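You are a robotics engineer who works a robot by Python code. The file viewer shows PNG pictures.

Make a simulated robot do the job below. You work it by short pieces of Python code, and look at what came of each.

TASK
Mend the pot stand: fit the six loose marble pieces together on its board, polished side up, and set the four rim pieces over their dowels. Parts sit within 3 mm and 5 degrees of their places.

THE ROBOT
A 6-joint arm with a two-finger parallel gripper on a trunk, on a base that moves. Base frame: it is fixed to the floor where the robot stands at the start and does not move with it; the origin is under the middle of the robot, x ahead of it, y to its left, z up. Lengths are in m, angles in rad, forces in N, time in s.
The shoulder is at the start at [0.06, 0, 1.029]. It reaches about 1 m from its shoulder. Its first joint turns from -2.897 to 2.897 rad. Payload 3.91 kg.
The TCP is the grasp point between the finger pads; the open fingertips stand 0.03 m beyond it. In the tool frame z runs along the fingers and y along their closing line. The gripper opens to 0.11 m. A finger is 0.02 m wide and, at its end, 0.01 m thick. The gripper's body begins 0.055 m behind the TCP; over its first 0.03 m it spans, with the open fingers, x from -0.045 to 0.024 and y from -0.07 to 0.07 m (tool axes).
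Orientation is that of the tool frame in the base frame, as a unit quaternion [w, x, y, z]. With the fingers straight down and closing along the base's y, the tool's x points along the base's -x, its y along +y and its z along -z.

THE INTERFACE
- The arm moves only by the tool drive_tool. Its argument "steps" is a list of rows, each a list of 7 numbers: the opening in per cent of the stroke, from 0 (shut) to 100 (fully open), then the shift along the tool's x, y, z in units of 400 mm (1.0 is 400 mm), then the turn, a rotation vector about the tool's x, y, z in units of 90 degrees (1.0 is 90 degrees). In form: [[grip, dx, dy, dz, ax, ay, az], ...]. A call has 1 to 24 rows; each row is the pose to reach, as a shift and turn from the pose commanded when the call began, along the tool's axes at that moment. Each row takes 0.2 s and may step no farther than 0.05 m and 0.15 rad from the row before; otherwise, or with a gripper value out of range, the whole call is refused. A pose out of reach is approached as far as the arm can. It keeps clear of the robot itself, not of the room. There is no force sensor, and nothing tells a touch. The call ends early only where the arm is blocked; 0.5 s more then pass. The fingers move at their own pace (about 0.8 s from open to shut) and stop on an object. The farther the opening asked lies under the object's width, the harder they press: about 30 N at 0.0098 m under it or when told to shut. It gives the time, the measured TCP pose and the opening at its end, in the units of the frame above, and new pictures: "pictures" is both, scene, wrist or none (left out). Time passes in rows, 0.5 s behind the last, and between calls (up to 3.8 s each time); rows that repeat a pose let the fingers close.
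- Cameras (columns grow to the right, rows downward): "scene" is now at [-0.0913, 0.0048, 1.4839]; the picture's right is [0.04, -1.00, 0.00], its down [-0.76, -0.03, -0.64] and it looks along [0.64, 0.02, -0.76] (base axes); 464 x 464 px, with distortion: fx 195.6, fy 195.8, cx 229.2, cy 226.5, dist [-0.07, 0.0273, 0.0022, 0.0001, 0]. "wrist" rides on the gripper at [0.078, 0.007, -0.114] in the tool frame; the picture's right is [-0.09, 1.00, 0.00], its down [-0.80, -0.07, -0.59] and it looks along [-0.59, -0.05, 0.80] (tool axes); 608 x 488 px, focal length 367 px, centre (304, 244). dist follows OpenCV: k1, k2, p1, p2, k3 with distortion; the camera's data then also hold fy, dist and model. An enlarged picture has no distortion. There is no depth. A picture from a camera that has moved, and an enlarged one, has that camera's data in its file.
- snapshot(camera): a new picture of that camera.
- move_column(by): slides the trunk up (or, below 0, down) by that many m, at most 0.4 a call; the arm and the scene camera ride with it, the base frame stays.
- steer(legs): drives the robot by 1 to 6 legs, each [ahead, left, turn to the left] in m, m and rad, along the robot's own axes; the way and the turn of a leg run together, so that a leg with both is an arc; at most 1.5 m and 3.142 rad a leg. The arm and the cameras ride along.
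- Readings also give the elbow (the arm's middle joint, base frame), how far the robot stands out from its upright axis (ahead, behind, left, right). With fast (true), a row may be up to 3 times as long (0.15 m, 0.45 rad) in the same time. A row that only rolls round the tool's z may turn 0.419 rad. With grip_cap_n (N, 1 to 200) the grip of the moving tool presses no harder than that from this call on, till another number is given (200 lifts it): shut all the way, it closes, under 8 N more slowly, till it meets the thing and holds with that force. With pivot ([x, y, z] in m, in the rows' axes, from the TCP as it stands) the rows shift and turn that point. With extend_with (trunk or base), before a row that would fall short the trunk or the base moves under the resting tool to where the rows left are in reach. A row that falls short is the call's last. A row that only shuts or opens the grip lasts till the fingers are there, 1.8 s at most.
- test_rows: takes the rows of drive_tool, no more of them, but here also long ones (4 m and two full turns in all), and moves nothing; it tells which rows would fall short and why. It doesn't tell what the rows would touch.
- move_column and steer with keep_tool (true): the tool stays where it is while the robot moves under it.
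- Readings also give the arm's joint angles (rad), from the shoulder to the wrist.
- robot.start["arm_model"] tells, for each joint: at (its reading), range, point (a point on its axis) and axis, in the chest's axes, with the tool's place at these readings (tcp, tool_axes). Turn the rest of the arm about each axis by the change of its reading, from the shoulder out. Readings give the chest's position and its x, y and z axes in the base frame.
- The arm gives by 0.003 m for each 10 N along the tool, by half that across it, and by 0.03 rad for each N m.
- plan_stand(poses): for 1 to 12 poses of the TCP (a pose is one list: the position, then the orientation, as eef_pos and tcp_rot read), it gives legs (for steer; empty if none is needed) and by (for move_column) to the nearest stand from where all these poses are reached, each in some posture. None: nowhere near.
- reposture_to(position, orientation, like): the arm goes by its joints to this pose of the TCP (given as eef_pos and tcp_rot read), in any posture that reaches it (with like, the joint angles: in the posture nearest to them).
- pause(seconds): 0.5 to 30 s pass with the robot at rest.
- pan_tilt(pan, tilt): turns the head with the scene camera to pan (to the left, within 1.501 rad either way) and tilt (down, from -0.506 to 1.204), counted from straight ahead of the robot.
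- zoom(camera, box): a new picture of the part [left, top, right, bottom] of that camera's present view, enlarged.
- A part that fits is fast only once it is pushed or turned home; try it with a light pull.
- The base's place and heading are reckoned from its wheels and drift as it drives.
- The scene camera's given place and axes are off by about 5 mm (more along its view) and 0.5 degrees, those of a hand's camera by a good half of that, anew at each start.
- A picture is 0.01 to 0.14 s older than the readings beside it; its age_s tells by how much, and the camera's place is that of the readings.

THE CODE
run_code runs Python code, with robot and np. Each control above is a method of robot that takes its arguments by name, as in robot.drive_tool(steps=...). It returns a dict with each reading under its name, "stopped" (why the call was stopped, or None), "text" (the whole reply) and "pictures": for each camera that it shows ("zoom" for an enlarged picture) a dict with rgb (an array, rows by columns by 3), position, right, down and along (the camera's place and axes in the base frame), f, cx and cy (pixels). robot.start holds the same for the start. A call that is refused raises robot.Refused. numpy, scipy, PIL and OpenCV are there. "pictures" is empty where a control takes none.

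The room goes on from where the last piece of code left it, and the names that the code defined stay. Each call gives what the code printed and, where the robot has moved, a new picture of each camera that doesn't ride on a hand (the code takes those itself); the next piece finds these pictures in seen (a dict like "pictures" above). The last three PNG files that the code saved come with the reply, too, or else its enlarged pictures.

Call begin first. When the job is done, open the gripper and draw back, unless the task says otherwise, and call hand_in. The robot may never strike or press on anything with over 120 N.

Request:
begin()

```text
The code runs in /workdir/runs/start0.
clock: 0.0
eef_pos: [0.1322, 0.4449, 1.0791]
tcp_rot: [0.001, 0.001, 1.0, -0.001]
gripper_width: 0.1101
joint angles: [-1.552, 0.391, 0.0, 1.504, 0.0, 1.246, 1.552]
elbow: [0.0614, 0.1166, 1.4441]
trunk travel left (down, up): [-0.444, 0.096]
robot x, y, heading: [-0.003, -0.0007, 0.003]
stands out: [0.28, 0.28, 0.513, 0.28]
chest position: [-0.0004, 0.0012, 1.0296]
chest axes: [[1.0, 0.0, 0.0004], [0.0, 1.0, -0.0013], [-0.0004, 0.0013, 1.0]]
head pan, tilt: [0.037, 0.871]
at 0 s; pictures: scene
```

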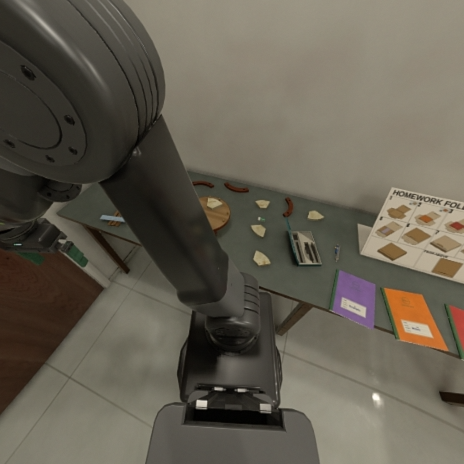

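```python
print({k:v for k,v in robot.start.items() if k not in('pictures',)})
print(robot.start['pictures'].keys())
r=robot.zoom(camera='scene',box=[170,160,350,290])
print({k:v for k,v in r['pictures']['zoom'].items() if k!='rgb'}, r['pictures']['zoom']['rgb'].shape)
r2=robot.snapshot(camera='wrist')
from PIL import Image
Image.fromarray(r['pictures']['zoom']['rgb']).save('z.png')
Image.fromarray(r2['pictures']['wrist']['rgb']).save('w.png')
```

```text
{'stopped': None, 'text': 'clock: 0.0\neef_pos: [0.1322, 0.4449, 1.0791]\ntcp_rot: [0.001, 0.001, 1.0, -0.001]\ngripper_width: 0.1101\njoint angles: [-1.552, 0.391, 0.0, 1.504, 0.0, 1.246, 1.552]\nelbow: [0.0614, 0.1166, 1.4441]\ntrunk travel left (down, up): [-0.444, 0.096]\nrobot x, y, heading: [-0.003, -0.0007, 0.003]\nstands out: [0.28, 0.28, 0.513, 0.28]\nchest position: [-0.0004, 0.0012, 1.0296]\nchest axes: [[1.0, 0.0, 0.0004], [0.0, 1.0, -0.0013], [-0.0004, 0.0013, 1.0]]\nhead pan, tilt: [0.037, 0.871]', 'clock': 0.0, 'eef_pos': [0.1322, 0.4449, 1.0791], 'tcp_rot': [0.001, 0.001, 1.0, -0.001], 'gripper_width': 0.1101, 'joint angles': [-1.552, 0.391, 0.0, 1.504, 0.0, 1.246, 1.552], 'elbow': [0.0614, 0.1166, 1.4441], 'trunk travel left (down, up)': [-0.444, 0.096], 'robot x, y, heading': [-0.003, -0.0007, 0.003], 'stands out': [0.28, 0.28, 0.513, 0.28], 'chest position': [-0.0004, 0.0012, 1.0296], 'chest axes': [[1.0, 0.0, 0.0004], [0.0, 1.0, -0.0013], [-0.0004, 0.0013, 1.0]], 'head pan, tilt': [0.037, 0.871], 'arm_model': {'at': [-1.5516, 0.39078, 0.0, 1.50465, 0.0, 1.24582, 1.5516], 'range': [[-2.86234, 2.86234], [-1.46608, 2.05949], [0.0, 0.0], [0.03491, 2.6529], [-2.86234, 2.86234], [-2.00713, 2.00713], [-3.00197, 3.00197]], 'point': [[0.0603, -0.0011, -0.1799], [0.0604, -0.0014, 0.0001], [0.0614, 0.0476, 0.1194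], [0.0628, 0.1156, 0.4169], [0.0646, 0.2089, 0.3329], [0.1341, 0.4398, 0.2551], [0.134, 0.4399, 0.1851]], 'axis': [[-0.0004, 0.0013, -1.0], [-0.9998, 0.0191, 0.0004], [0.0, 0.0, 0.0], [-0.9998, 0.0191, 0.0004], [0.018, 0.948, -0.3176], [-0.9998, 0.0191, 0.0004], [-0.0003, 0.0017, -1.0]], 'slides': [False, False, False, False, False, False, False], 'tcp': [0.134, 0.4401, 0.0501], 'tool_axes': [[-1.0, -0.0001, 0.0003], [-0.0001, 1.0, 0.0017], [-0.0003, 0.0017, -1.0]]}}
dict_keys(['scene', 'wrist'])
{'position': array([-0.0913,  0.0048,  1.4839]), 'right': array([ 0.0359, -0.9994,  0.0014]), 'down': array([-0.7643, -0.0283, -0.6442]), 'along': array([ 0.6438,  0.0221, -0.7648]), 'f': 491.3, 'cx': 150.9, 'cy': 236.7, 'age_s': 0.105} (464, 464, 3)
at 0 s; pictures: z.png, w.png
```

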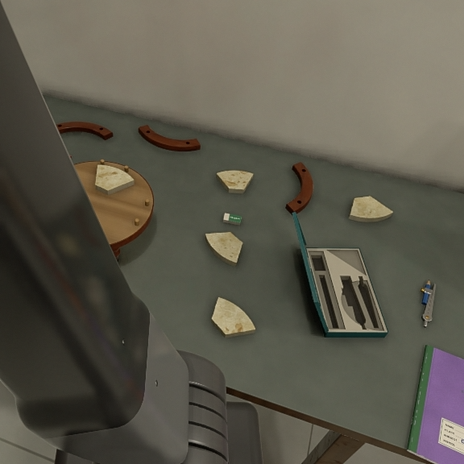

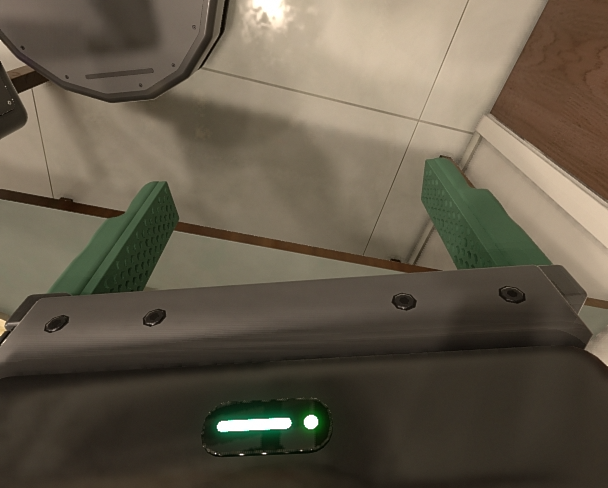

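```python
import time, cv2
from scipy.spatial.transform import Rotation as Rot
def q2R(q): return Rot.from_quat([q[1],q[2],q[3],q[0]]).as_matrix()
def R2q(R):
    q=Rot.from_matrix(R).as_quat(); return [q[3],q[0],q[1],q[2]]
def save(p,name,scale=1):
    a=p['rgb'] if isinstance(p,dict) else p
    im=Image.fromarray(a)
    if scale!=1: im=im.resize((int(im.width*scale),int(im.height*scale)),Image.LANCZOS)
    im.save(name)
def ray(p,u,v):
    if 'dist' in p and p['dist'] is not None:
        K=np.array([[p['f'],0,p['cx']],[0,p.get('fy',p['f']),p['cy']],[0,0,1.]])
        x,y=cv2.undistortPoints(np.array([[[u,v]]],float),K,np.array(p['dist'],float))[0,0]
    else:
        x=(u-p['cx'])/p['f']; y=(v-p['cy'])/p['f']
    d=p['along']+x*p['right']+y*p['down']
    return np.array(p['position']),d/np.linalg.norm(d)
def onz(p,u,v,z):
    o,d=ray(p,u,v); return o+d*(z-o[2])/d[2]
def proj(p,X):
    X=np.atleast_2d(X)-p['position']
    z=X@p['along']
    return np.stack([p['cx']+p['f']*(X@p['right'])/z,p['cy']+p['f']*(X@p['down'])/z],1)
def tri(obs):
    A=np.zeros((3,3));b=np.zeros(3)
    for p,u,v in obs:
        o,d=ray(p,u,v);M=np.eye(3)-np.outer(d,d);A+=M;b+=M@o
    X=np.linalg.solve(A,b)
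    return X,[np.linalg.norm(np.cross(X-ray(p,u,v)[0],ray(p,u,v)[1])) for p,u,v in obs]
sc=robot.start['pictures']['scene']
print({k:v for k,v in sc.items() if k!='rgb'})
print({k:v for k,v in r2['pictures']['wrist'].items() if k!='rgb'})
w=r2['pictures']['wrist']
for z in (0.65,0.7,0.75,0.8):
    print(z,[onz(sc,u,v,z).round(3) for u,v in [(58,212),(260,287),(340,313),(208,212),(262,258),(316,215),(190,170),(380,213)]])
    print('   ',[onz(w,u,v,z).round(3) for u,v in [(0,197),(200,237),(420,273)]])
```

```text
{'position': array([-0.0913,  0.0048,  1.4839]), 'right': array([ 0.0359, -0.9994,  0.0014]), 'down': array([-0.7643, -0.0283, -0.6442]), 'along': array([ 0.6438,  0.0221, -0.7648]), 'f': 195.6, 'cx': 229.2, 'cy': 226.5, 'fy': 195.8, 'dist': array([-0.07  ,  0.0273,  0.0022,  0.0001,  0.    ]), 'model': 'radial', 'age_s': 0.105}
{'position': array([0.0553, 0.4498, 1.1916]), 'right': array([ 8.94e-02,  9.96e-01, -6.00e-04]), 'down': array([ 0.8008, -0.0715,  0.5946]), 'along': array([ 0.5922, -0.0536, -0.804 ]), 'f': 366.7, 'cx': 304.0, 'cy': 244.0, 'age_s': 0.104}
0.65 [array([0.692, 1.096, 0.65 ]), array([ 0.265, -0.121,  0.65 ]), array([ 0.16 , -0.448,  0.65 ]), array([0.719, 0.159, 0.65 ]), array([ 0.414, -0.14 ,  0.65 ]), array([ 0.72 , -0.485,  0.65 ]), array([1.15 , 0.341, 0.65 ]), array([ 0.756, -0.895,  0.65 ])]
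    [array([ 0.311, -0.086,  0.65 ]), array([0.422, 0.227, 0.65 ]), array([0.544, 0.633, 0.65 ])]
0.7 [array([0.645, 1.03 , 0.7  ]), array([ 0.243, -0.113,  0.7  ]), array([ 0.145, -0.421,  0.7  ]), array([0.67, 0.15, 0.7 ]), array([ 0.384, -0.131,  0.7  ]), array([ 0.671, -0.455,  0.7  ]), array([1.076, 0.321, 0.7  ]), array([ 0.705, -0.841,  0.7  ])]
    [array([ 0.287, -0.036,  0.7  ]), array([0.388, 0.248, 0.7  ]), array([0.499, 0.616, 0.7  ])]
0.75 [array([0.598, 0.965, 0.75 ]), array([ 0.222, -0.106,  0.75 ]), array([ 0.13 , -0.393,  0.75 ]), array([0.622, 0.141, 0.75 ]), array([ 0.354, -0.122,  0.75 ]), array([ 0.623, -0.426,  0.75 ]), array([1.002, 0.301, 0.75 ]), array([ 0.654, -0.787,  0.75 ])]
    [array([0.264, 0.013, 0.75 ]), array([0.354, 0.268, 0.75 ]), array([0.454, 0.599, 0.75 ])]
0.8 [array([0.551, 0.9  , 0.8  ]), array([ 0.201, -0.098,  0.8  ]), array([ 0.115, -0.366,  0.8  ]), array([0.573, 0.131, 0.8  ]), array([ 0.323, -0.114,  0.8  ]), array([ 0.574, -0.396,  0.8  ]), array([0.927, 0.28 , 0.8  ]), array([ 0.603, -0.733,  0.8  ])]
    [array([0.24 , 0.062, 0.8  ]), array([0.32 , 0.289, 0.8  ]), array([0.409, 0.582, 0.8  ])]
at 0 s; pictures: none, as the robot has not moved
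```

```python
state={'r':robot.start,'grip':100.0}
def cur():
    r=state['r']; return np.array(r['eef_pos']),q2R(r['tcp_rot'])
def Rdown(yaw=0,tilt=0):
    # yaw in deg about base z ; tilt in deg about tool y (positive: fingers tip towards tool +x)
    R0=np.array([[-1,0,0],[0,1,0],[0,0,-1.]])
    return Rot.from_euler('z',yaw,degrees=True).as_matrix()@R0@Rot.from_euler('y',tilt,degrees=True).as_matrix()
def rows_to(p,R,grip,p0,R0,step=0.04,astep=0.13,pa=None,Ra=None):
    pa=p0 if pa is None else pa; Ra=R0 if Ra is None else Ra
    rv=Rot.from_matrix(Ra.T@R).as_rotvec()
    n=max(1,int(np.ceil(max(np.linalg.norm(p-pa)/step,np.linalg.norm(rv)/astep))))
    rows=[]
    for i in range(1,n+1):
        t=i/n
        pi=pa+(p-pa)*t; Ri=Ra@Rot.from_rotvec(rv*t).as_matrix()
        d=R0.T@(pi-p0)/0.4; a=Rot.from_matrix(R0.T@Ri).as_rotvec()/(np.pi/2)
        rows.append([float(grip)]+[float(x) for x in d]+[float(x) for x in a])
    return rows
def drive(rows,**kw):
    r=robot.drive_tool(steps=rows,**kw); state['r']=r; state['grip']=rows[-1][0]
    if r['stopped']: print('STOPPED:',r['stopped'])
    return r
def move(p,R=None,grip=None,step=0.04,astep=0.13,verbose=True,**kw):
    p=np.array(p,float)
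    grip=state['grip'] if grip is None else grip
    for k in range(6):
        p0,R0=cur()
        if R is None: R=R0
        rows=rows_to(p,R,grip,p0,R0,step,astep)
        # keep each call's turn modest
        n=len(rows); m=min(n,24)
        while m>1 and np.linalg.norm(rows[m-1][4:])>1.6: m-=1
        r=drive(rows[:m],**kw)
        if r['stopped'] or m==n: break
    p1,R1=cur()
    if verbose: print('at',p1.round(4),'err mm',((p1-p)*1000).round(1),'rot err deg',np.degrees(Rot.from_matrix(R1@R.T).as_rotvec()).round(2),'w',r['gripper_width'],'t',r['clock'])
    return r
def wpic(name=None,scale=1):
    p=robot.snapshot(camera='wrist')['pictures']['wrist']
    if name: save(p,name,scale)
    return p
def zpic(box,name=None,cam='wrist'):
    p=robot.zoom(camera=cam,box=[float(b) for b in box])['pictures']['zoom']
    if name: save(p,name)
    return p
r=move([0.40,0.25,1.08],Rdown(-19,10))
print(r['text'])
W1=wpic('w1.png',1.5)
```

```text
at [0.4037 0.248  1.0797] err mm [ 3.7 -2.  -0.3] rot err deg [ 0.01  0.36 -0.07] w 0.1101 t 2.3
clock: 2.3
eef_pos: [0.4037, 0.248, 1.0797]
tcp_rot: [-0.089, 0.165, 0.982, 0.014]
gripper_width: 0.1101
joint angles: [-0.702, 0.382, 0.0, 1.491, 0.159, 1.365, 0.993]
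elbow: [0.1488, 0.0737, 1.4484]
joints allow a turn about the tool's z of: [1.92, -4.014]
trunk travel left (down, up): [-0.444, 0.096]
robot x, y, heading: [-0.003, -0.0007, 0.003]
stands out: [0.494, 0.28, 0.337, 0.28]
chest position: [0.0005, 0.0003, 1.0301]
chest axes: [[1.0, 0.0001, -0.0007], [-0.0001, 1.0, -0.0008], [0.0007, 0.0008, 1.0]]
head pan, tilt: [0.037, 0.871]
at 2 s; pictures: scene, w1.png
```

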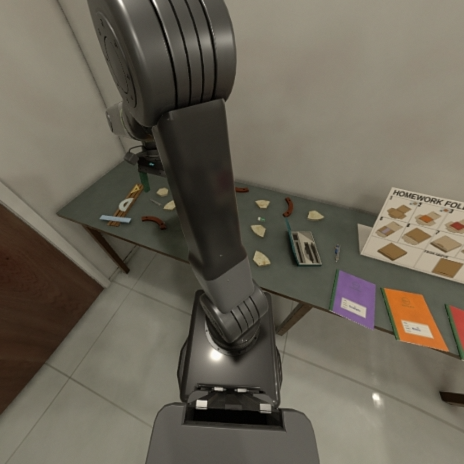

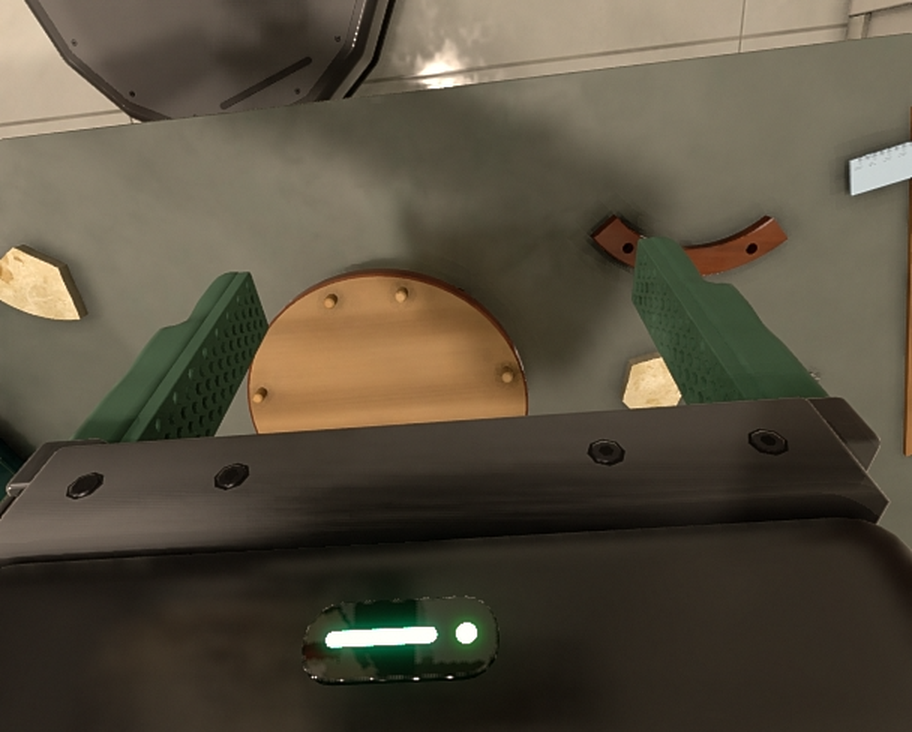

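```python
r=move([0.58,0.17,1.05],Rdown(-19,15))
W2=wpic('w2.png',1.5)
r=move([0.52,-0.12,1.05],Rdown(-19,15))
W3=wpic('w3.png',1.5)
```

```text
at [0.5804 0.1706 1.0513] err mm [0.4 0.6 1.3] rot err deg [-0.21 -0.17 -0.02] w 0.1101 t 4.4
at [ 0.5218 -0.1192  1.0474] err mm [ 1.8  0.8 -2.6] rot err deg [ 0.14 -0.23  0.05] w 0.1101 t 6.6
at 7 s; pictures: scene, w2.png, w3.png
```

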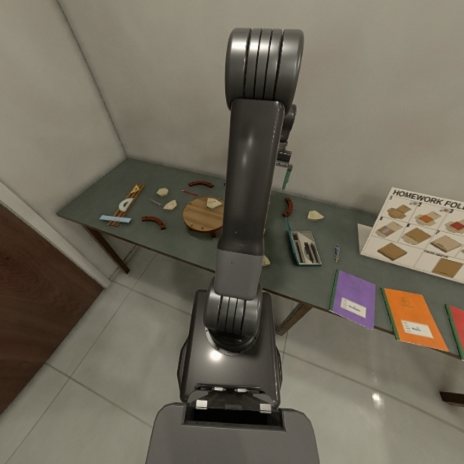

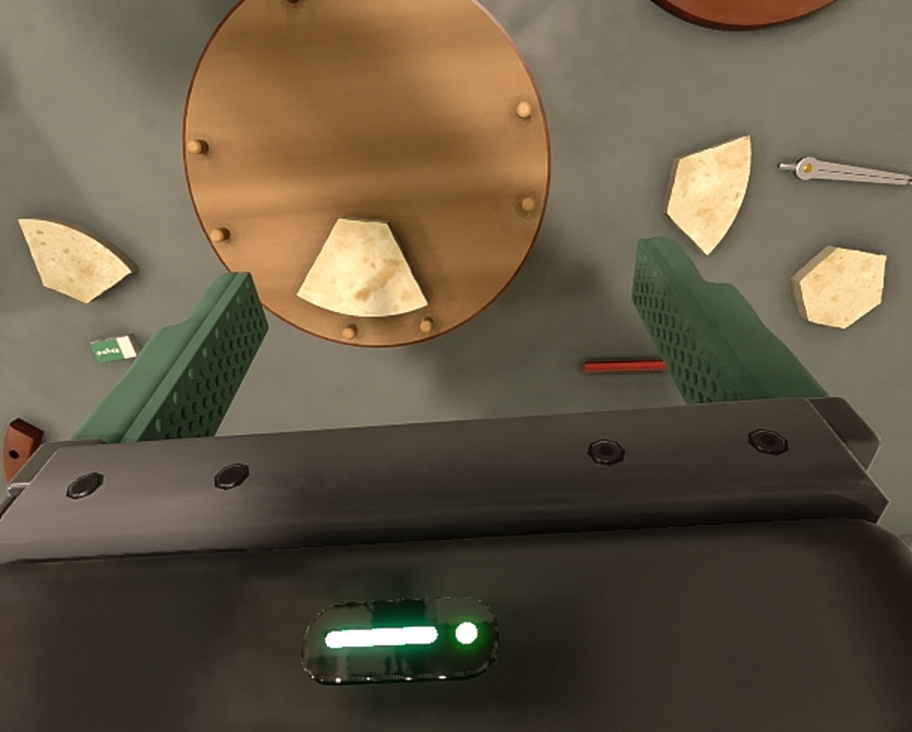

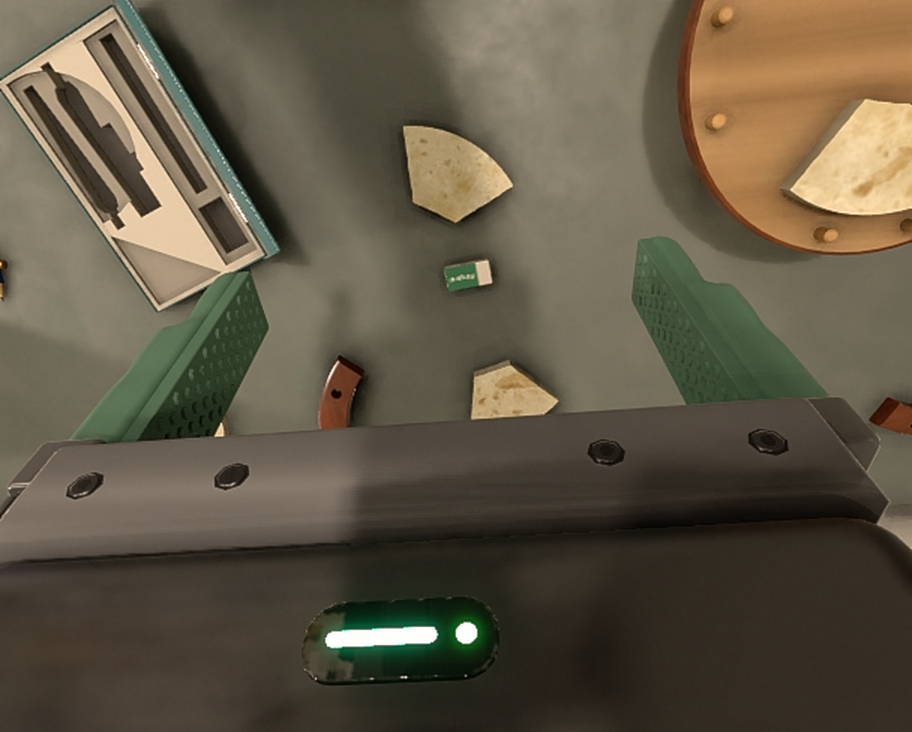

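```python
S2=zpic([100,160,230,250],'s2.png','scene')
Z1=zpic([250,60,370,180],'z1.png')
Z2=zpic([490,40,608,170],'z2.png')
print(Z1['rgb'].shape,Z1['f'])
```

```text
(488, 608, 3) 1491.4
at 7 s; pictures: s2.png, z1.png, z2.png
```

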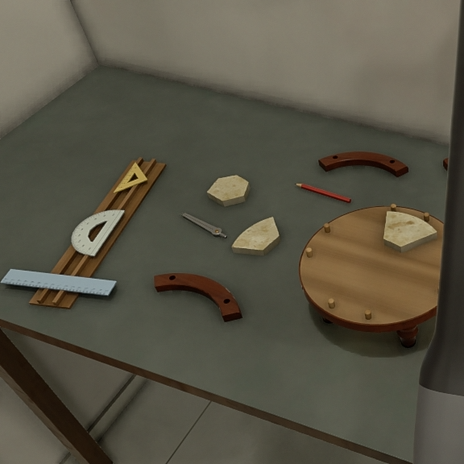

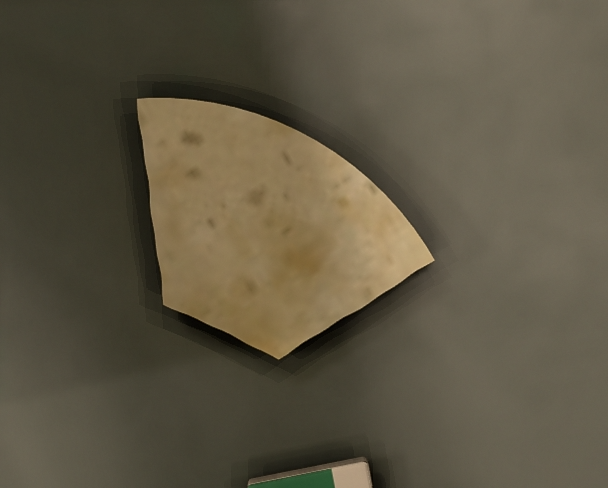

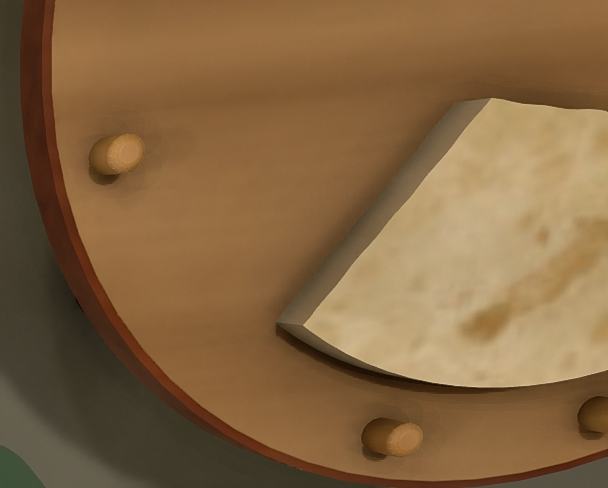

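```python
p0,R0=cur()
print('cam in tool',R0.T@(W3['position']-p0), R0.T@W3['right'],R0.T@W3['down'],R0.T@W3['along'])
CT=R0.T@(W3['position']-p0); CR=R0.T@np.stack([W3['right'],W3['down'],W3['along']],1)
k=1/1.5
print('piece corner',tri([(W2,19*k,219*k),(W3,403*k,126*k)]))
print('piece corner',tri([(W2,88*k,303*k),(W3,457*k,222*k)]))
print('fixed corner',tri([(W2,298*k,296*k),(W3,791*k,190*k)]))
print('dowel',tri([(W2,194*k,146*k),(W3,724*k,14*k),(W1,259*k,396*k)]))
print('dowel',tri([(W2,218*k,235*k),(W3,718*k,121*k)]))
sc2=S2
for n,(u,v) in dict(hex=(228,188),L1=(256,236),rimA=(198,290),rimB=(364,160),board=(385,262)).items():
    print(n,onz(S2,u,v,0.76).round(3))
for n,(u,v) in dict(R1=(262,258),R2=(258,231),R3=(263,204),R4=(316,215),rimC=(236,188),rimD=(289,207),case=(305,248)).items():
    print(n,onz(sc,u,v,0.76).round(3))
```

```text
cam in tool [ 0.07885885  0.0060086  -0.11192171] [-0.08805846  0.99610058 -0.00151913] [-0.80200322 -0.07175584 -0.59302014] [-0.59086147 -0.05095908  0.80519993]
piece corner (array([ 0.44904039, -0.13204593,  0.77231111]), [np.float64(0.0006209046574437987), np.float64(0.000620904657443832)])
piece corner (array([ 0.52137719, -0.12415918,  0.77324403]), [np.float64(0.0007318368129700368), np.float64(0.000731836812970348)])
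fixed corner (array([0.57324044, 0.05940743, 0.84908184]), [np.float64(0.0010261909846677726), np.float64(0.0010261909846678427)])
dowel (array([0.47403282, 0.0474565 , 0.84583737]), [np.float64(0.0005241351223853918), np.float64(0.0008071359498349126), np.float64(0.0008036464980175678)])
dowel (array([0.52175982, 0.03220408, 0.84586713]), [np.float64(0.0005181838098760375), np.float64(0.0005181838098759367)])
hex [0.767 0.419 0.76 ]
L1 [0.656 0.346 0.76 ]
rimA [0.542 0.404 0.76 ]
rimB [0.849 0.204 0.76 ]
board [0.607 0.141 0.76 ]
R1 [ 0.348 -0.121  0.76 ]
R2 [ 0.495 -0.112  0.76 ]
R3 [ 0.683 -0.15   0.76 ]
R4 [ 0.613 -0.42   0.76 ]
rimC [ 0.812 -0.003  0.76 ]
rimD [ 0.666 -0.288  0.76 ]
case [ 0.405 -0.318  0.76 ]
at 7 s; pictures: none, as the robot has not moved
```

```python
def look_pose(X,dist,yaw,tilt=19,uv=(304,125)):
    R=Rdown(yaw,tilt)
    d=CR@np.array([(uv[0]-304)/366.7,(uv[1]-244)/366.7,1]); d/=np.linalg.norm(d)
    cam=np.array(X)-R@d*dist
    return cam-R@CT,R
VIEWS=[]
def zoom_at(w,X,rad,name=None):
    uv=proj(w,X)[0]; dz=(np.array(X)-w['position'])@w['along']
    h=rad*w['f']/dz
    hw=h*608/488
    u=np.clip(uv[0],hw,608-hw); v=np.clip(uv[1],h,488-h)
    z=zpic([u-hw,v-h,u+hw,v+h],name)
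    z['tcp']=cur()[0]; z['R']=cur()[1]
    return z
def look(X,dist,yaw,tilt=19,rad=0.06,name=None,uv=(304,125),tag=None):
    p,R=look_pose(X,dist,yaw,tilt,uv)
    move(p,R); state['r']=robot.pause(seconds=0.5)
    w=wpic()
    z=zoom_at(w,X,rad,name); z['tag']=tag; z['w']=w
    VIEWS.append(z)
    return z
def montage(ps,name,cols=2,scale=1):
    ims=[p['rgb'] if isinstance(p,dict) else p for p in ps]
    h=max(i.shape[0] for i in ims); w=max(i.shape[1] for i in ims)
    rows=(len(ims)+cols-1)//cols
    M=np.zeros((rows*h,cols*w,3),np.uint8)
    for i,im in enumerate(ims): M[i//cols*h:i//cols*h+im.shape[0],i%cols*w:i%cols*w+im.shape[1]]=im
    save(M,name,scale)
PP=dict(R1=(0.348,-0.121),R2=(0.49,-0.112),R3=(0.675,-0.15),R4=(0.605,-0.415),hex=(0.755,0.41),L1=(0.648,0.342))
zs=[]
for n in ['R1','R2','R3','R4']:
    zs.append(look([*PP[n],0.773],0.30,-19,tag=n))
montage(zs,'m.png')
save(zs[-1]['w'],'w.png')
```

```text
at [ 0.3837 -0.1302  0.9427] err mm [-4.3  2.6  1.3] rot err deg [-0.12  0.15  0.01] w 0.1101 t 8.6
at [ 0.5312 -0.1288  0.9415] err mm [ 1.2 -5.   0.1] rot err deg [ 0.4  -0.16 -0.09] w 0.1101 t 10.5
STOPPED: stopped in row 5: the arm was blocked; the commanded pose is now the measured one
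at [ 0.71   -0.1603  0.9425] err mm [-5.   1.5  1.1] rot err deg [-0.06  0.39  0.11] w 0.1101 t 12.7
STOPPED: stopped in row 2: the arm was blocked; the commanded pose is now the measured one
at [ 0.7003 -0.1608  0.9419] err mm [ 55.3 266.    0.5] rot err deg [-0.02  0.5   0.22] w 0.1101 t 14.8
at 15 s; pictures: scene, m.png, w.png
```

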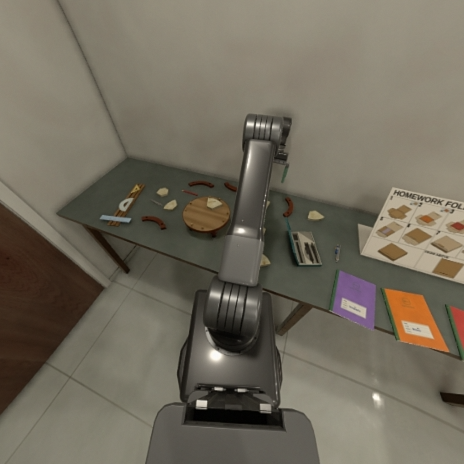

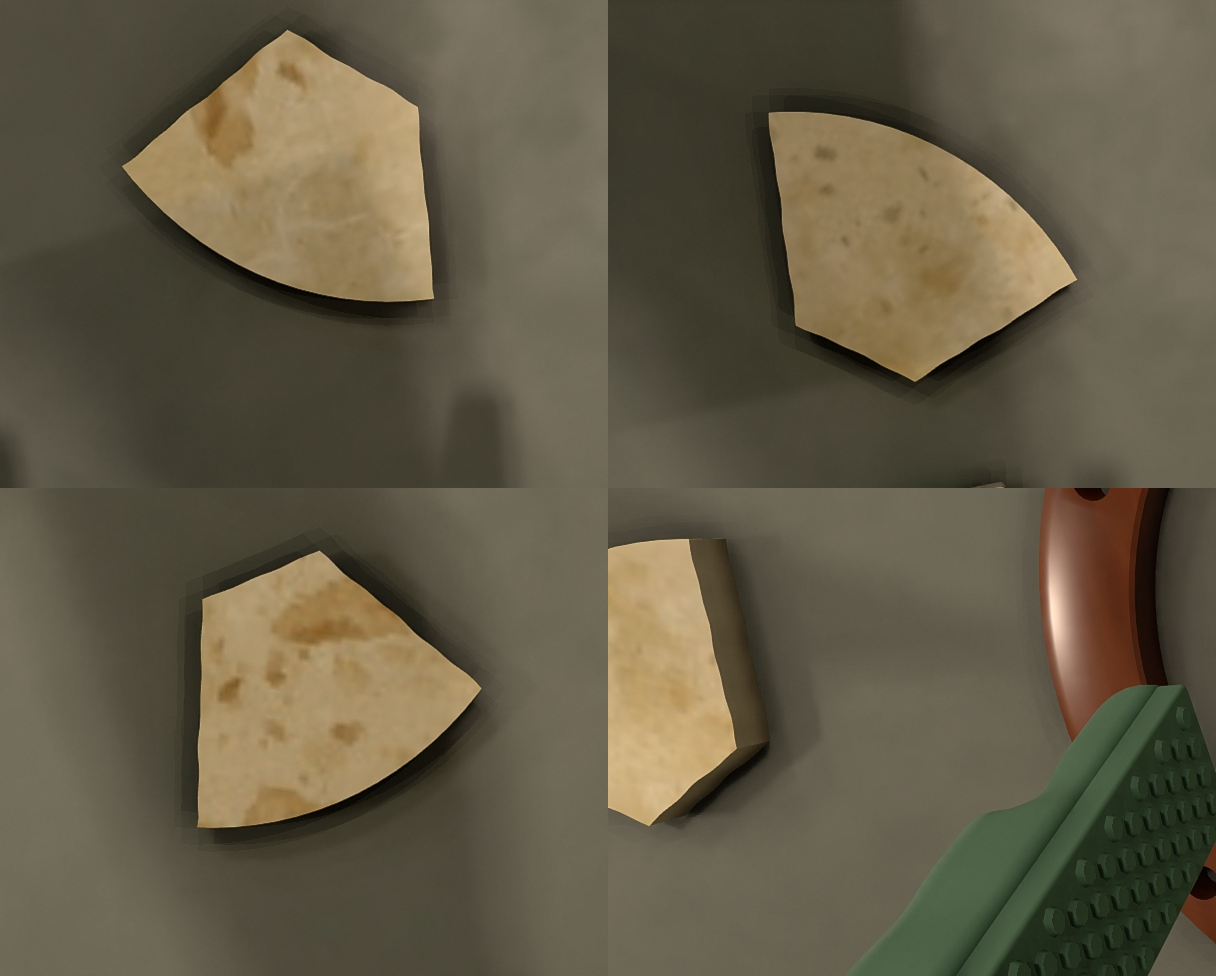

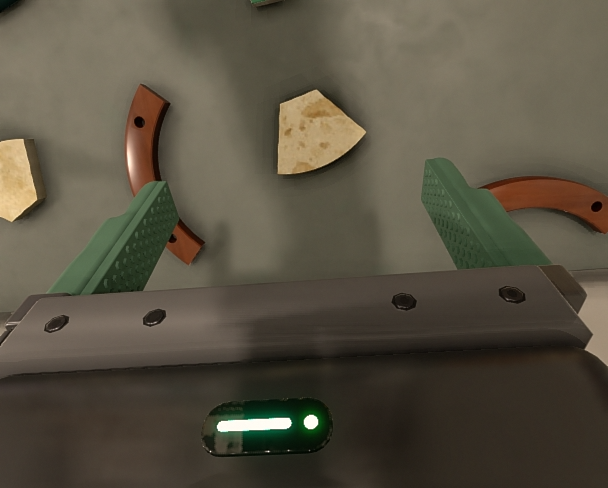

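```python
print(state['r']['text'])
Sx=zpic([225,95,325,195],'sx.png','scene')
p,R=cur()
nW=np.array([0.952,-0.307,0])
r=move(p-nW*0.10+np.array([0,0,0.02]),R,step=0.02)
print(r['text'])
Sy=zpic([215,75,345,205],'sy.png','scene')
```

```text
clock: 15.3
eef_pos: [0.7001, -0.1606, 0.9419]
tcp_rot: [-0.167, 0.161, 0.972, 0.026]
gripper_width: 0.1101
joint angles: [0.164, 1.164, 0.0, 0.565, 0.052, 1.747, 0.162]
elbow: [0.4308, -0.0582, 1.2474]
trunk travel left (down, up): [-0.444, 0.096]
robot x, y, heading: [-0.0031, -0.0006, 0.004]
stands out: [0.823, 0.28, 0.28, 0.28]
chest position: [0.0025, 0.0003, 1.0291]
chest axes: [[1.0, 0.0019, -0.0021], [-0.0019, 1.0, 0.0005], [0.0021, -0.0005, 1.0]]
head pan, tilt: [0.037, 0.871]
at [ 0.6041 -0.1301  0.9617] err mm [-0.8 -0.2 -0.2] rot err deg [-0.11 -0.12  0.15] w 0.1101 t 17.0
clock: 17.0
eef_pos: [0.6041, -0.1301, 0.9617]
tcp_rot: [-0.166, 0.16, 0.973, 0.025]
gripper_width: 0.1101
joint angles: [0.141, 0.897, 0.0, 1.045, 0.058, 1.531, 0.173]
elbow: [0.364, -0.0409, 1.3379]
joints allow a turn about the tool's z of: [2.793, -3.142]
trunk travel left (down, up): [-0.444, 0.096]
robot x, y, heading: [-0.0031, -0.0007, 0.004]
stands out: [0.725, 0.28, 0.28, 0.28]
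chest position: [0.0009, -0.0012, 1.0294]
chest axes: [[1.0, 0.0019, -0.0016], [-0.0019, 1.0, 0.0004], [0.0016, -0.0004, 1.0]]
head pan, tilt: [0.037, 0.871]
at 17 s; pictures: scene, sx.png, sy.png
```

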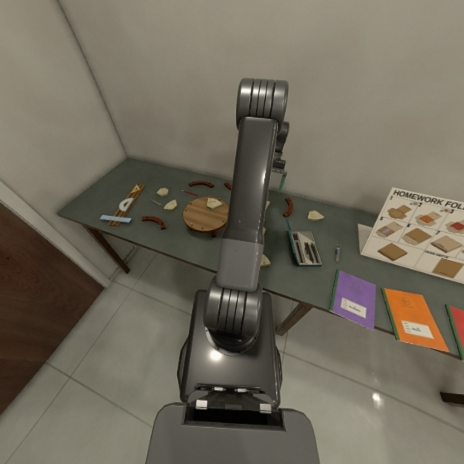

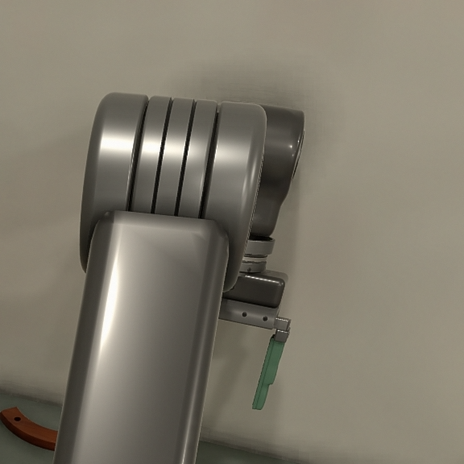

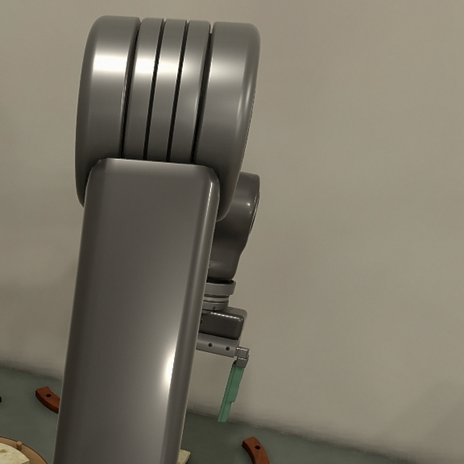

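```python
WALL=0.849
def wall_clear(p,R):
    pts=[(np.array([0,0,-0.205]),0.06),(np.array([0,0,-0.15]),0.05),(np.array([0.085,0.007,-0.114]),0.035)]
    for x in(-0.045,0.03):
        for y in(-0.08,0.08):
            for z in(-0.055,-0.13): pts.append((np.array([x,y,z]),0.0))
    return min(WALL-(p+R@a)@nW-rr for a,rr in pts)
_move=move
def move(p,R=None,grip=None,minwall=0.02,**kw):
    p=np.array(p,float); p0,R0=cur(); R=R0 if R is None else R
    rv=Rot.from_matrix(R0.T@R).as_rotvec()
    c0=wall_clear(p0,R0)
    c=min(wall_clear(p0+(p-p0)*t,R0@Rot.from_rotvec(rv*t).as_matrix()) for t in np.linspace(0.05,1,20))
    if c<min(minwall,c0-1e-4): raise RuntimeError('too near the wall: %.3f'%c)
    r=_move(p,R,grip,**kw)
    if r['stopped']: raise RuntimeError('stopped: '+r['stopped'])
    return r
VIEWS.pop()
zs=[]
zs.append(look([0.60,-0.415,0.773],0.32,-19,tilt=5,tag='R4'))
save(zs[-1]['w'],'w1.png')
zs.append(look([0.66,-0.285,0.773],0.34,-19,tilt=0,rad=0.09,tag='rimD'))
zs.append(look([0.79,0.0,0.773],0.36,-19,tilt=-5,rad=0.09,tag='rimC'))
save(zs[-1]['w'],'w2.png')
zs.append(look([0.83,0.2,0.773],0.36,-19,tilt=-5,rad=0.09,tag='rimB'))
montage(zs,'m.png')
```

```text
at [ 0.5927 -0.4111  0.9651] err mm [-3.4 -0.  -0.8] rot err deg [0.11 0.1  0.09] w 0.1101 t 19.2
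at [ 0.6372 -0.2712  0.9845] err mm [2.8 1.9 0.8] rot err deg [-0.02 -0.11 -0.11] w 0.1101 t 21.0
at [0.7397 0.0218 0.998 ] err mm [-0.2  0.9 -0.8] rot err deg [ 0.06  0.22 -0.02] w 0.1101 t 24.1
at [0.7777 0.2197 0.998 ] err mm [-2.2 -1.2 -0.8] rot err deg [-0.25 -0.3  -0.14] w 0.1101 t 26.4
at 27 s; pictures: scene, w1.png, w2.png, m.png
```

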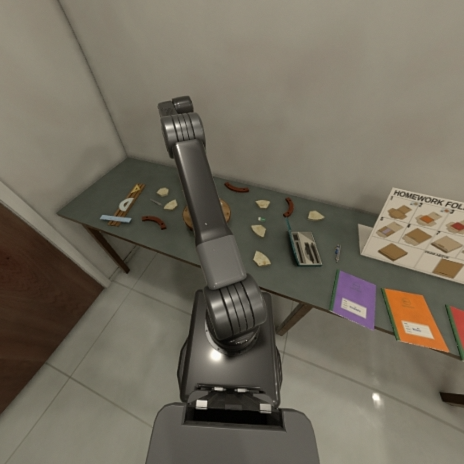

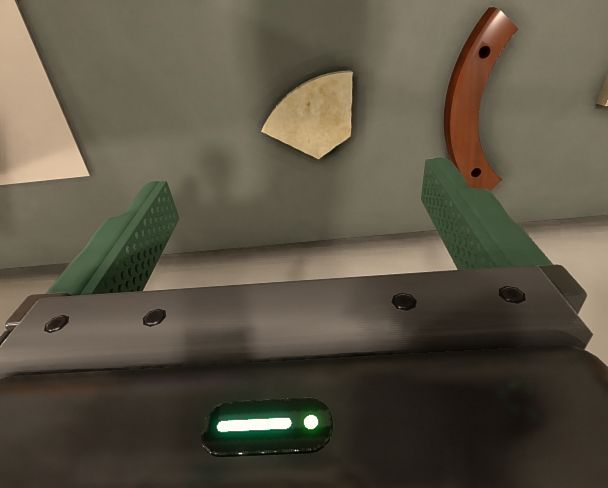

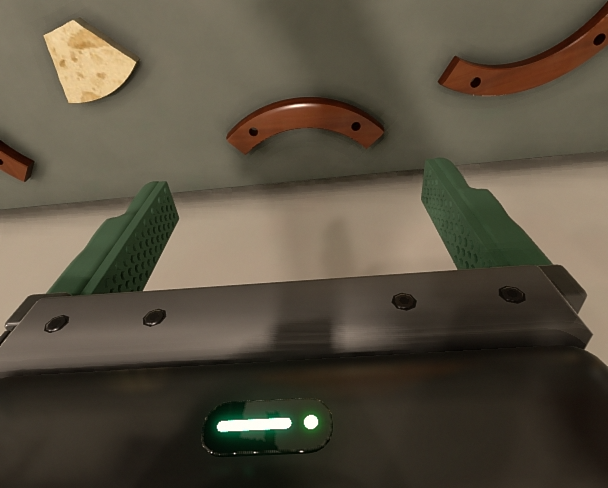

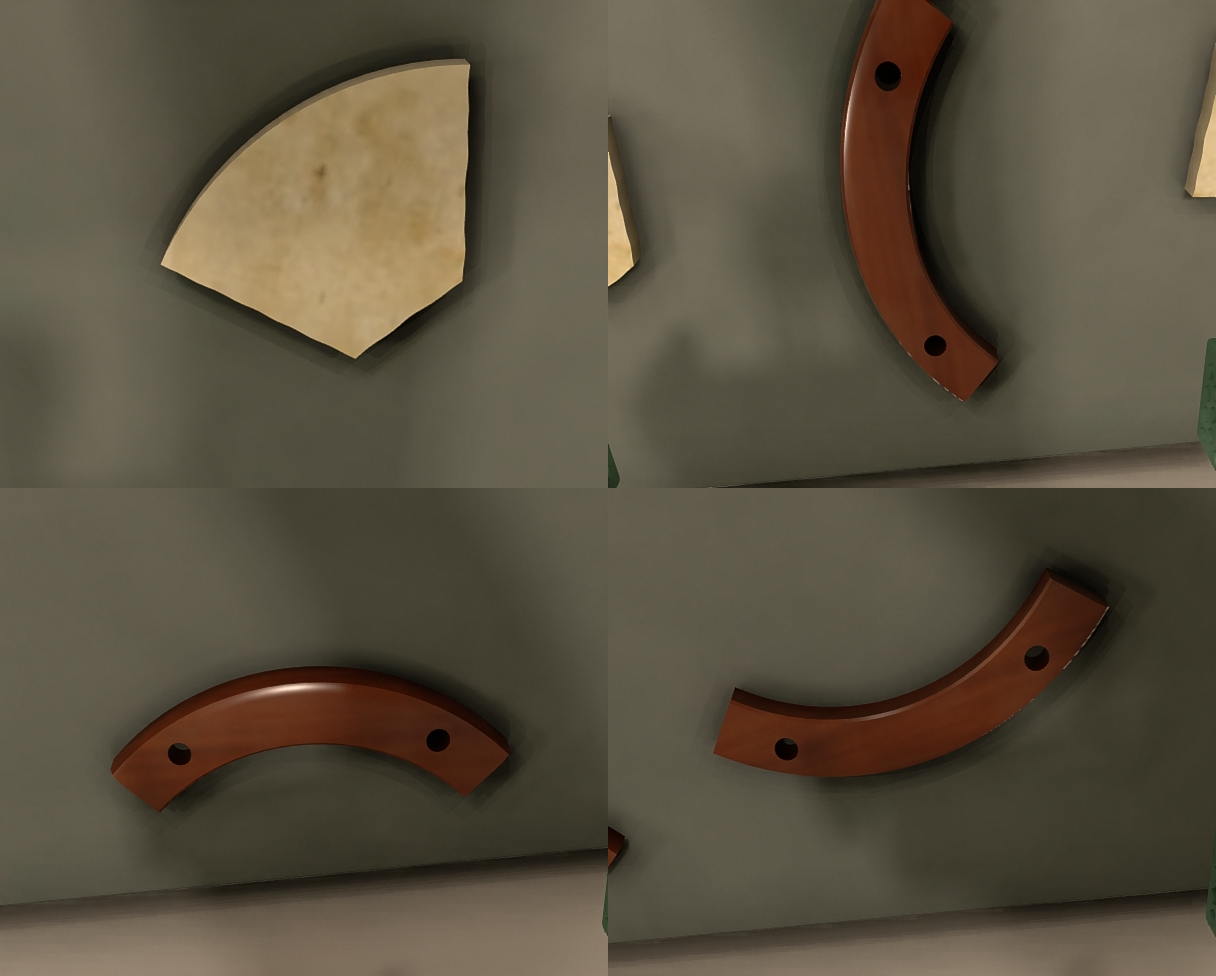

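```python
for (u,v) in [(0,209),(300,181),(608,152)]:
    X=onz(VIEWS[-2]['w'],u,v,0.76); print(X.round(3),X@nW)
zs=[]
zs.append(look([0.75,0.405,0.773],0.32,0,tilt=0,tag='hex'))
save(zs[-1]['w'],'w1.png')
print(state['r']['joint angles'])
zs.append(look([0.648,0.342,0.773],0.30,-19,tilt=15,tag='L1'))
zs.append(look([0.535,0.40,0.773],0.32,-19,tilt=19,rad=0.09,tag='rimA'))
zs.append(look([0.535,0.13,0.84],0.36,-19,tilt=19,rad=0.118,tag='board'))
save(zs[-1]['w'],'w2.png')
montage(zs,'m.png')
```

```text
[ 0.745 -0.359  0.76 ] 0.8195436884657822
[ 0.853 -0.032  0.76 ] 0.8216027334522238
[0.952 0.271 0.76 ] 0.8232076911693715
at [0.7284 0.3996 0.9673] err mm [ 0.2 -7.8  2.6] rot err deg [ 0.23  0.   -0.34] w 0.1101 t 28.4
[-0.62, 1.363, 0.0, 0.044, 0.002, 1.73, 0.628]
at [0.6795 0.3343 0.9445] err mm [2.7 0.2 0.6] rot err deg [ 0.06 -0.44 -0.29] w 0.1101 t 30.1
at [0.573  0.388  0.9613] err mm [-2.3 -0.7 -0.1] rot err deg [-0.4  -0.14  0.04] w 0.1101 t 31.7
at [0.5754 0.1189 1.0673] err mm [-0.7 -0.6 -1.1] rot err deg [ 0.22  0.12 -0.07] w 0.1101 t 34.2
at 35 s; pictures: scene, w1.png, w2.png, m.png
```

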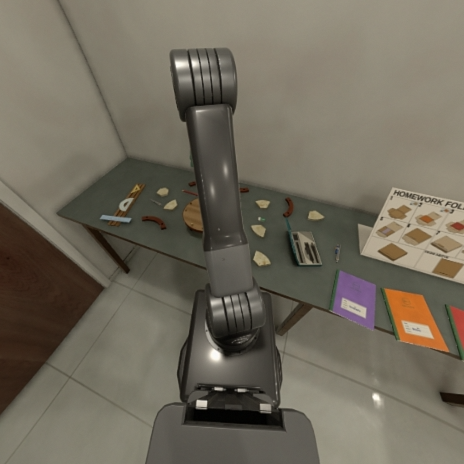

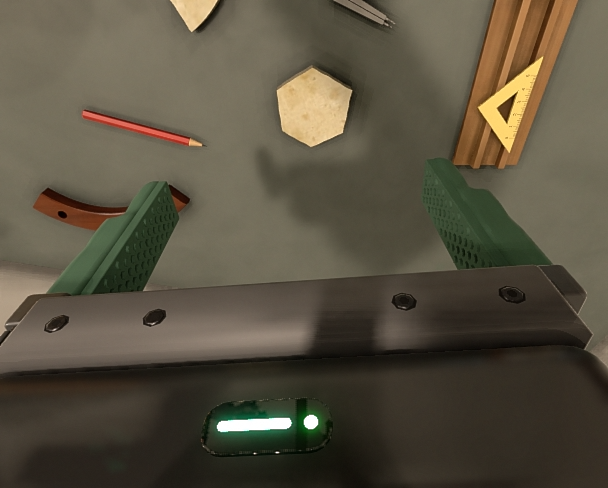

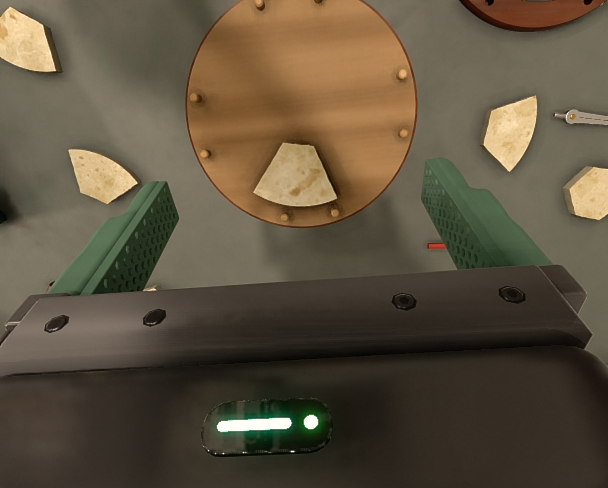

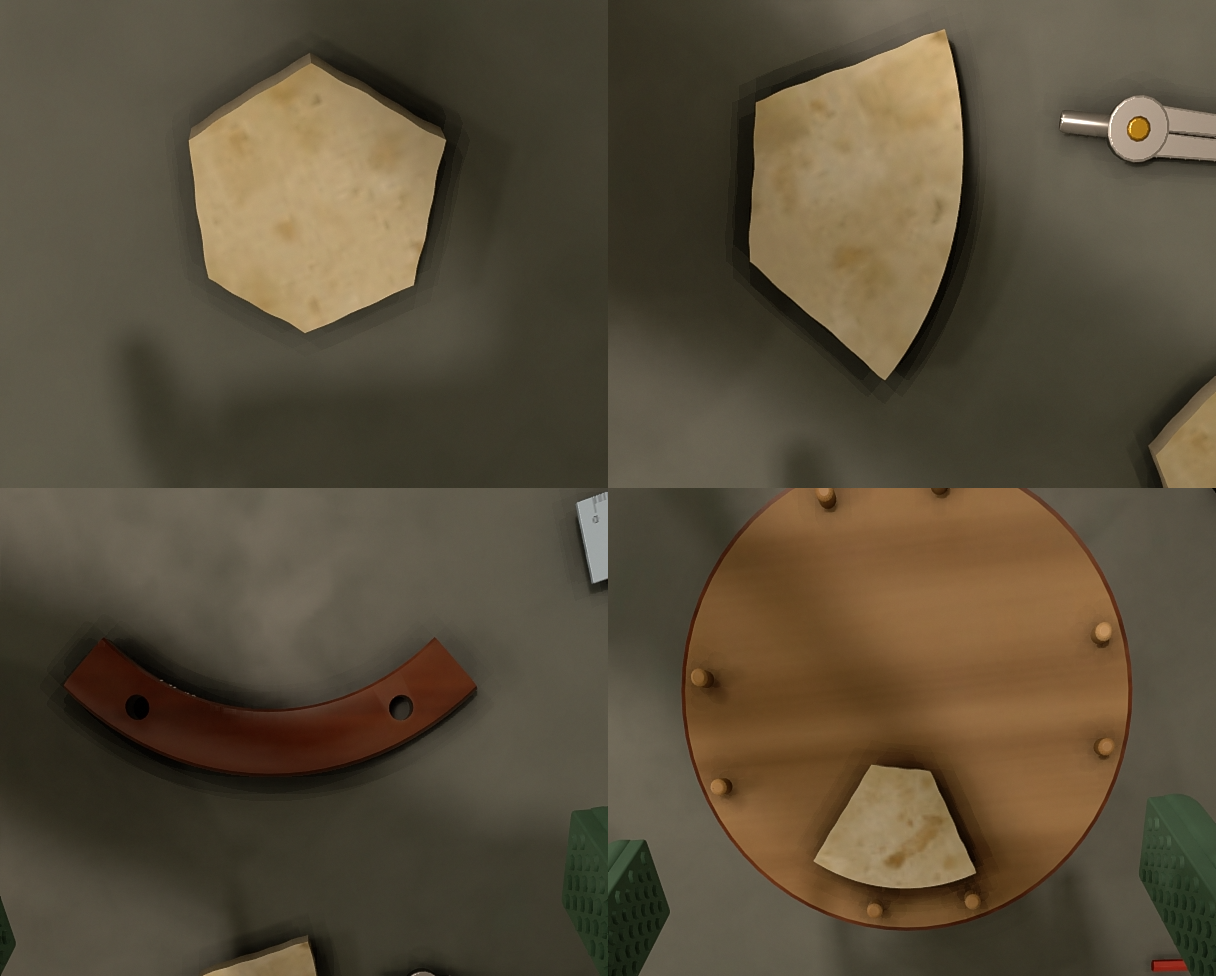

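```python
zb=VIEWS[-1]
FC=onz(zb,290,340,0.849); print('fixed centre',FC, 'board c',onz(zb,299,205,0.836))
zs=[]
for yaw,tilt,dist,uv in [(-19,19,0.24,(304,125)),(-19,0,0.22,(304,150)),(26,0,0.27,(304,100)),(71,0,0.22,(304,150)),(71,15,0.32,(304,125)),(130,0,0.24,(304,150)),(20,0,0.3,(170,80)),(-30,0,0.3,(450,80)),(-70,0,0.22,(304,180)),(-109,0,0.26,(304,110)),(-109,15,0.3,(304,125)),(-150,0,0.22,(304,150))]:
    try:
        zs.append(look(FC,dist,yaw,tilt=tilt,rad=0.05,uv=uv,tag='F'))
    except RuntimeError as e: print(yaw,tilt,e)
montage(zs,'m.png',cols=4,scale=0.6)
```

```text
fixed centre [0.57582854 0.10469582 0.849     ] board c [0.51992322 0.13392685 0.836     ]
at [0.615  0.0885 0.9557] err mm [ 0.4 -3.2 -1.7] rot err deg [0.16 0.36 0.07] w 0.1101 t 35.7
at [0.5728 0.1068 0.9409] err mm [-0.3  0.2 -0.2] rot err deg [ 0.06 -0.36  0.11] w 0.1101 t 37.2
at [0.5866 0.1113 0.999 ] err mm [2.1 2.7 1. ] rot err deg [-0.05  0.22  0.49] w 0.1101 t 39.4
at [0.5729 0.102  0.9419] err mm [-1.   0.1  0.8] rot err deg [-0.23  0.12  0.04] w 0.1101 t 41.8
at [0.5827 0.1338 1.041 ] err mm [-0.2  1.3  1.2] rot err deg [ 0.51  0.03 -0.06] w 0.1101 t 43.3
at [0.5818 0.0916 0.9595] err mm [ 0.3 -3.9 -0.1] rot err deg [-0.3  -0.11 -0.05] w 0.1101 t 45.9
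at [0.5685 0.2028 1.0128] err mm [-0.6  1.1 -2.5] rot err deg [-0.17  0.32  0.17] w 0.1101 t 49.8
at [0.5336 0.01   1.0125] err mm [ 0.7 -0.3  0.1] rot err deg [ 0.22 -0.06 -0.02] w 0.1101 t 52.1
at [0.572  0.1198 0.9355] err mm [ 0.4 -3.4  1.5] rot err deg [-0.04 -0.25 -0.05] w 0.1101 t 54.3
at [0.5721 0.1024 0.9861] err mm [-1.8  3.5 -0.5] rot err deg [ 0.48 -0.08  0.04] w 0.1101 t 56.6
at [0.5674 0.0772 1.0177] err mm [-0.5  1.3 -2.2] rot err deg [-0.55  0.24 -0.19] w 0.1101 t 58.1
at [0.5813 0.1048 0.941 ] err mm [ 2.2 -0.7 -0.1] rot err deg [ 0.11  0.03 -0.09] w 0.1101 t 60.3
at 61 s; pictures: scene, m.png
```

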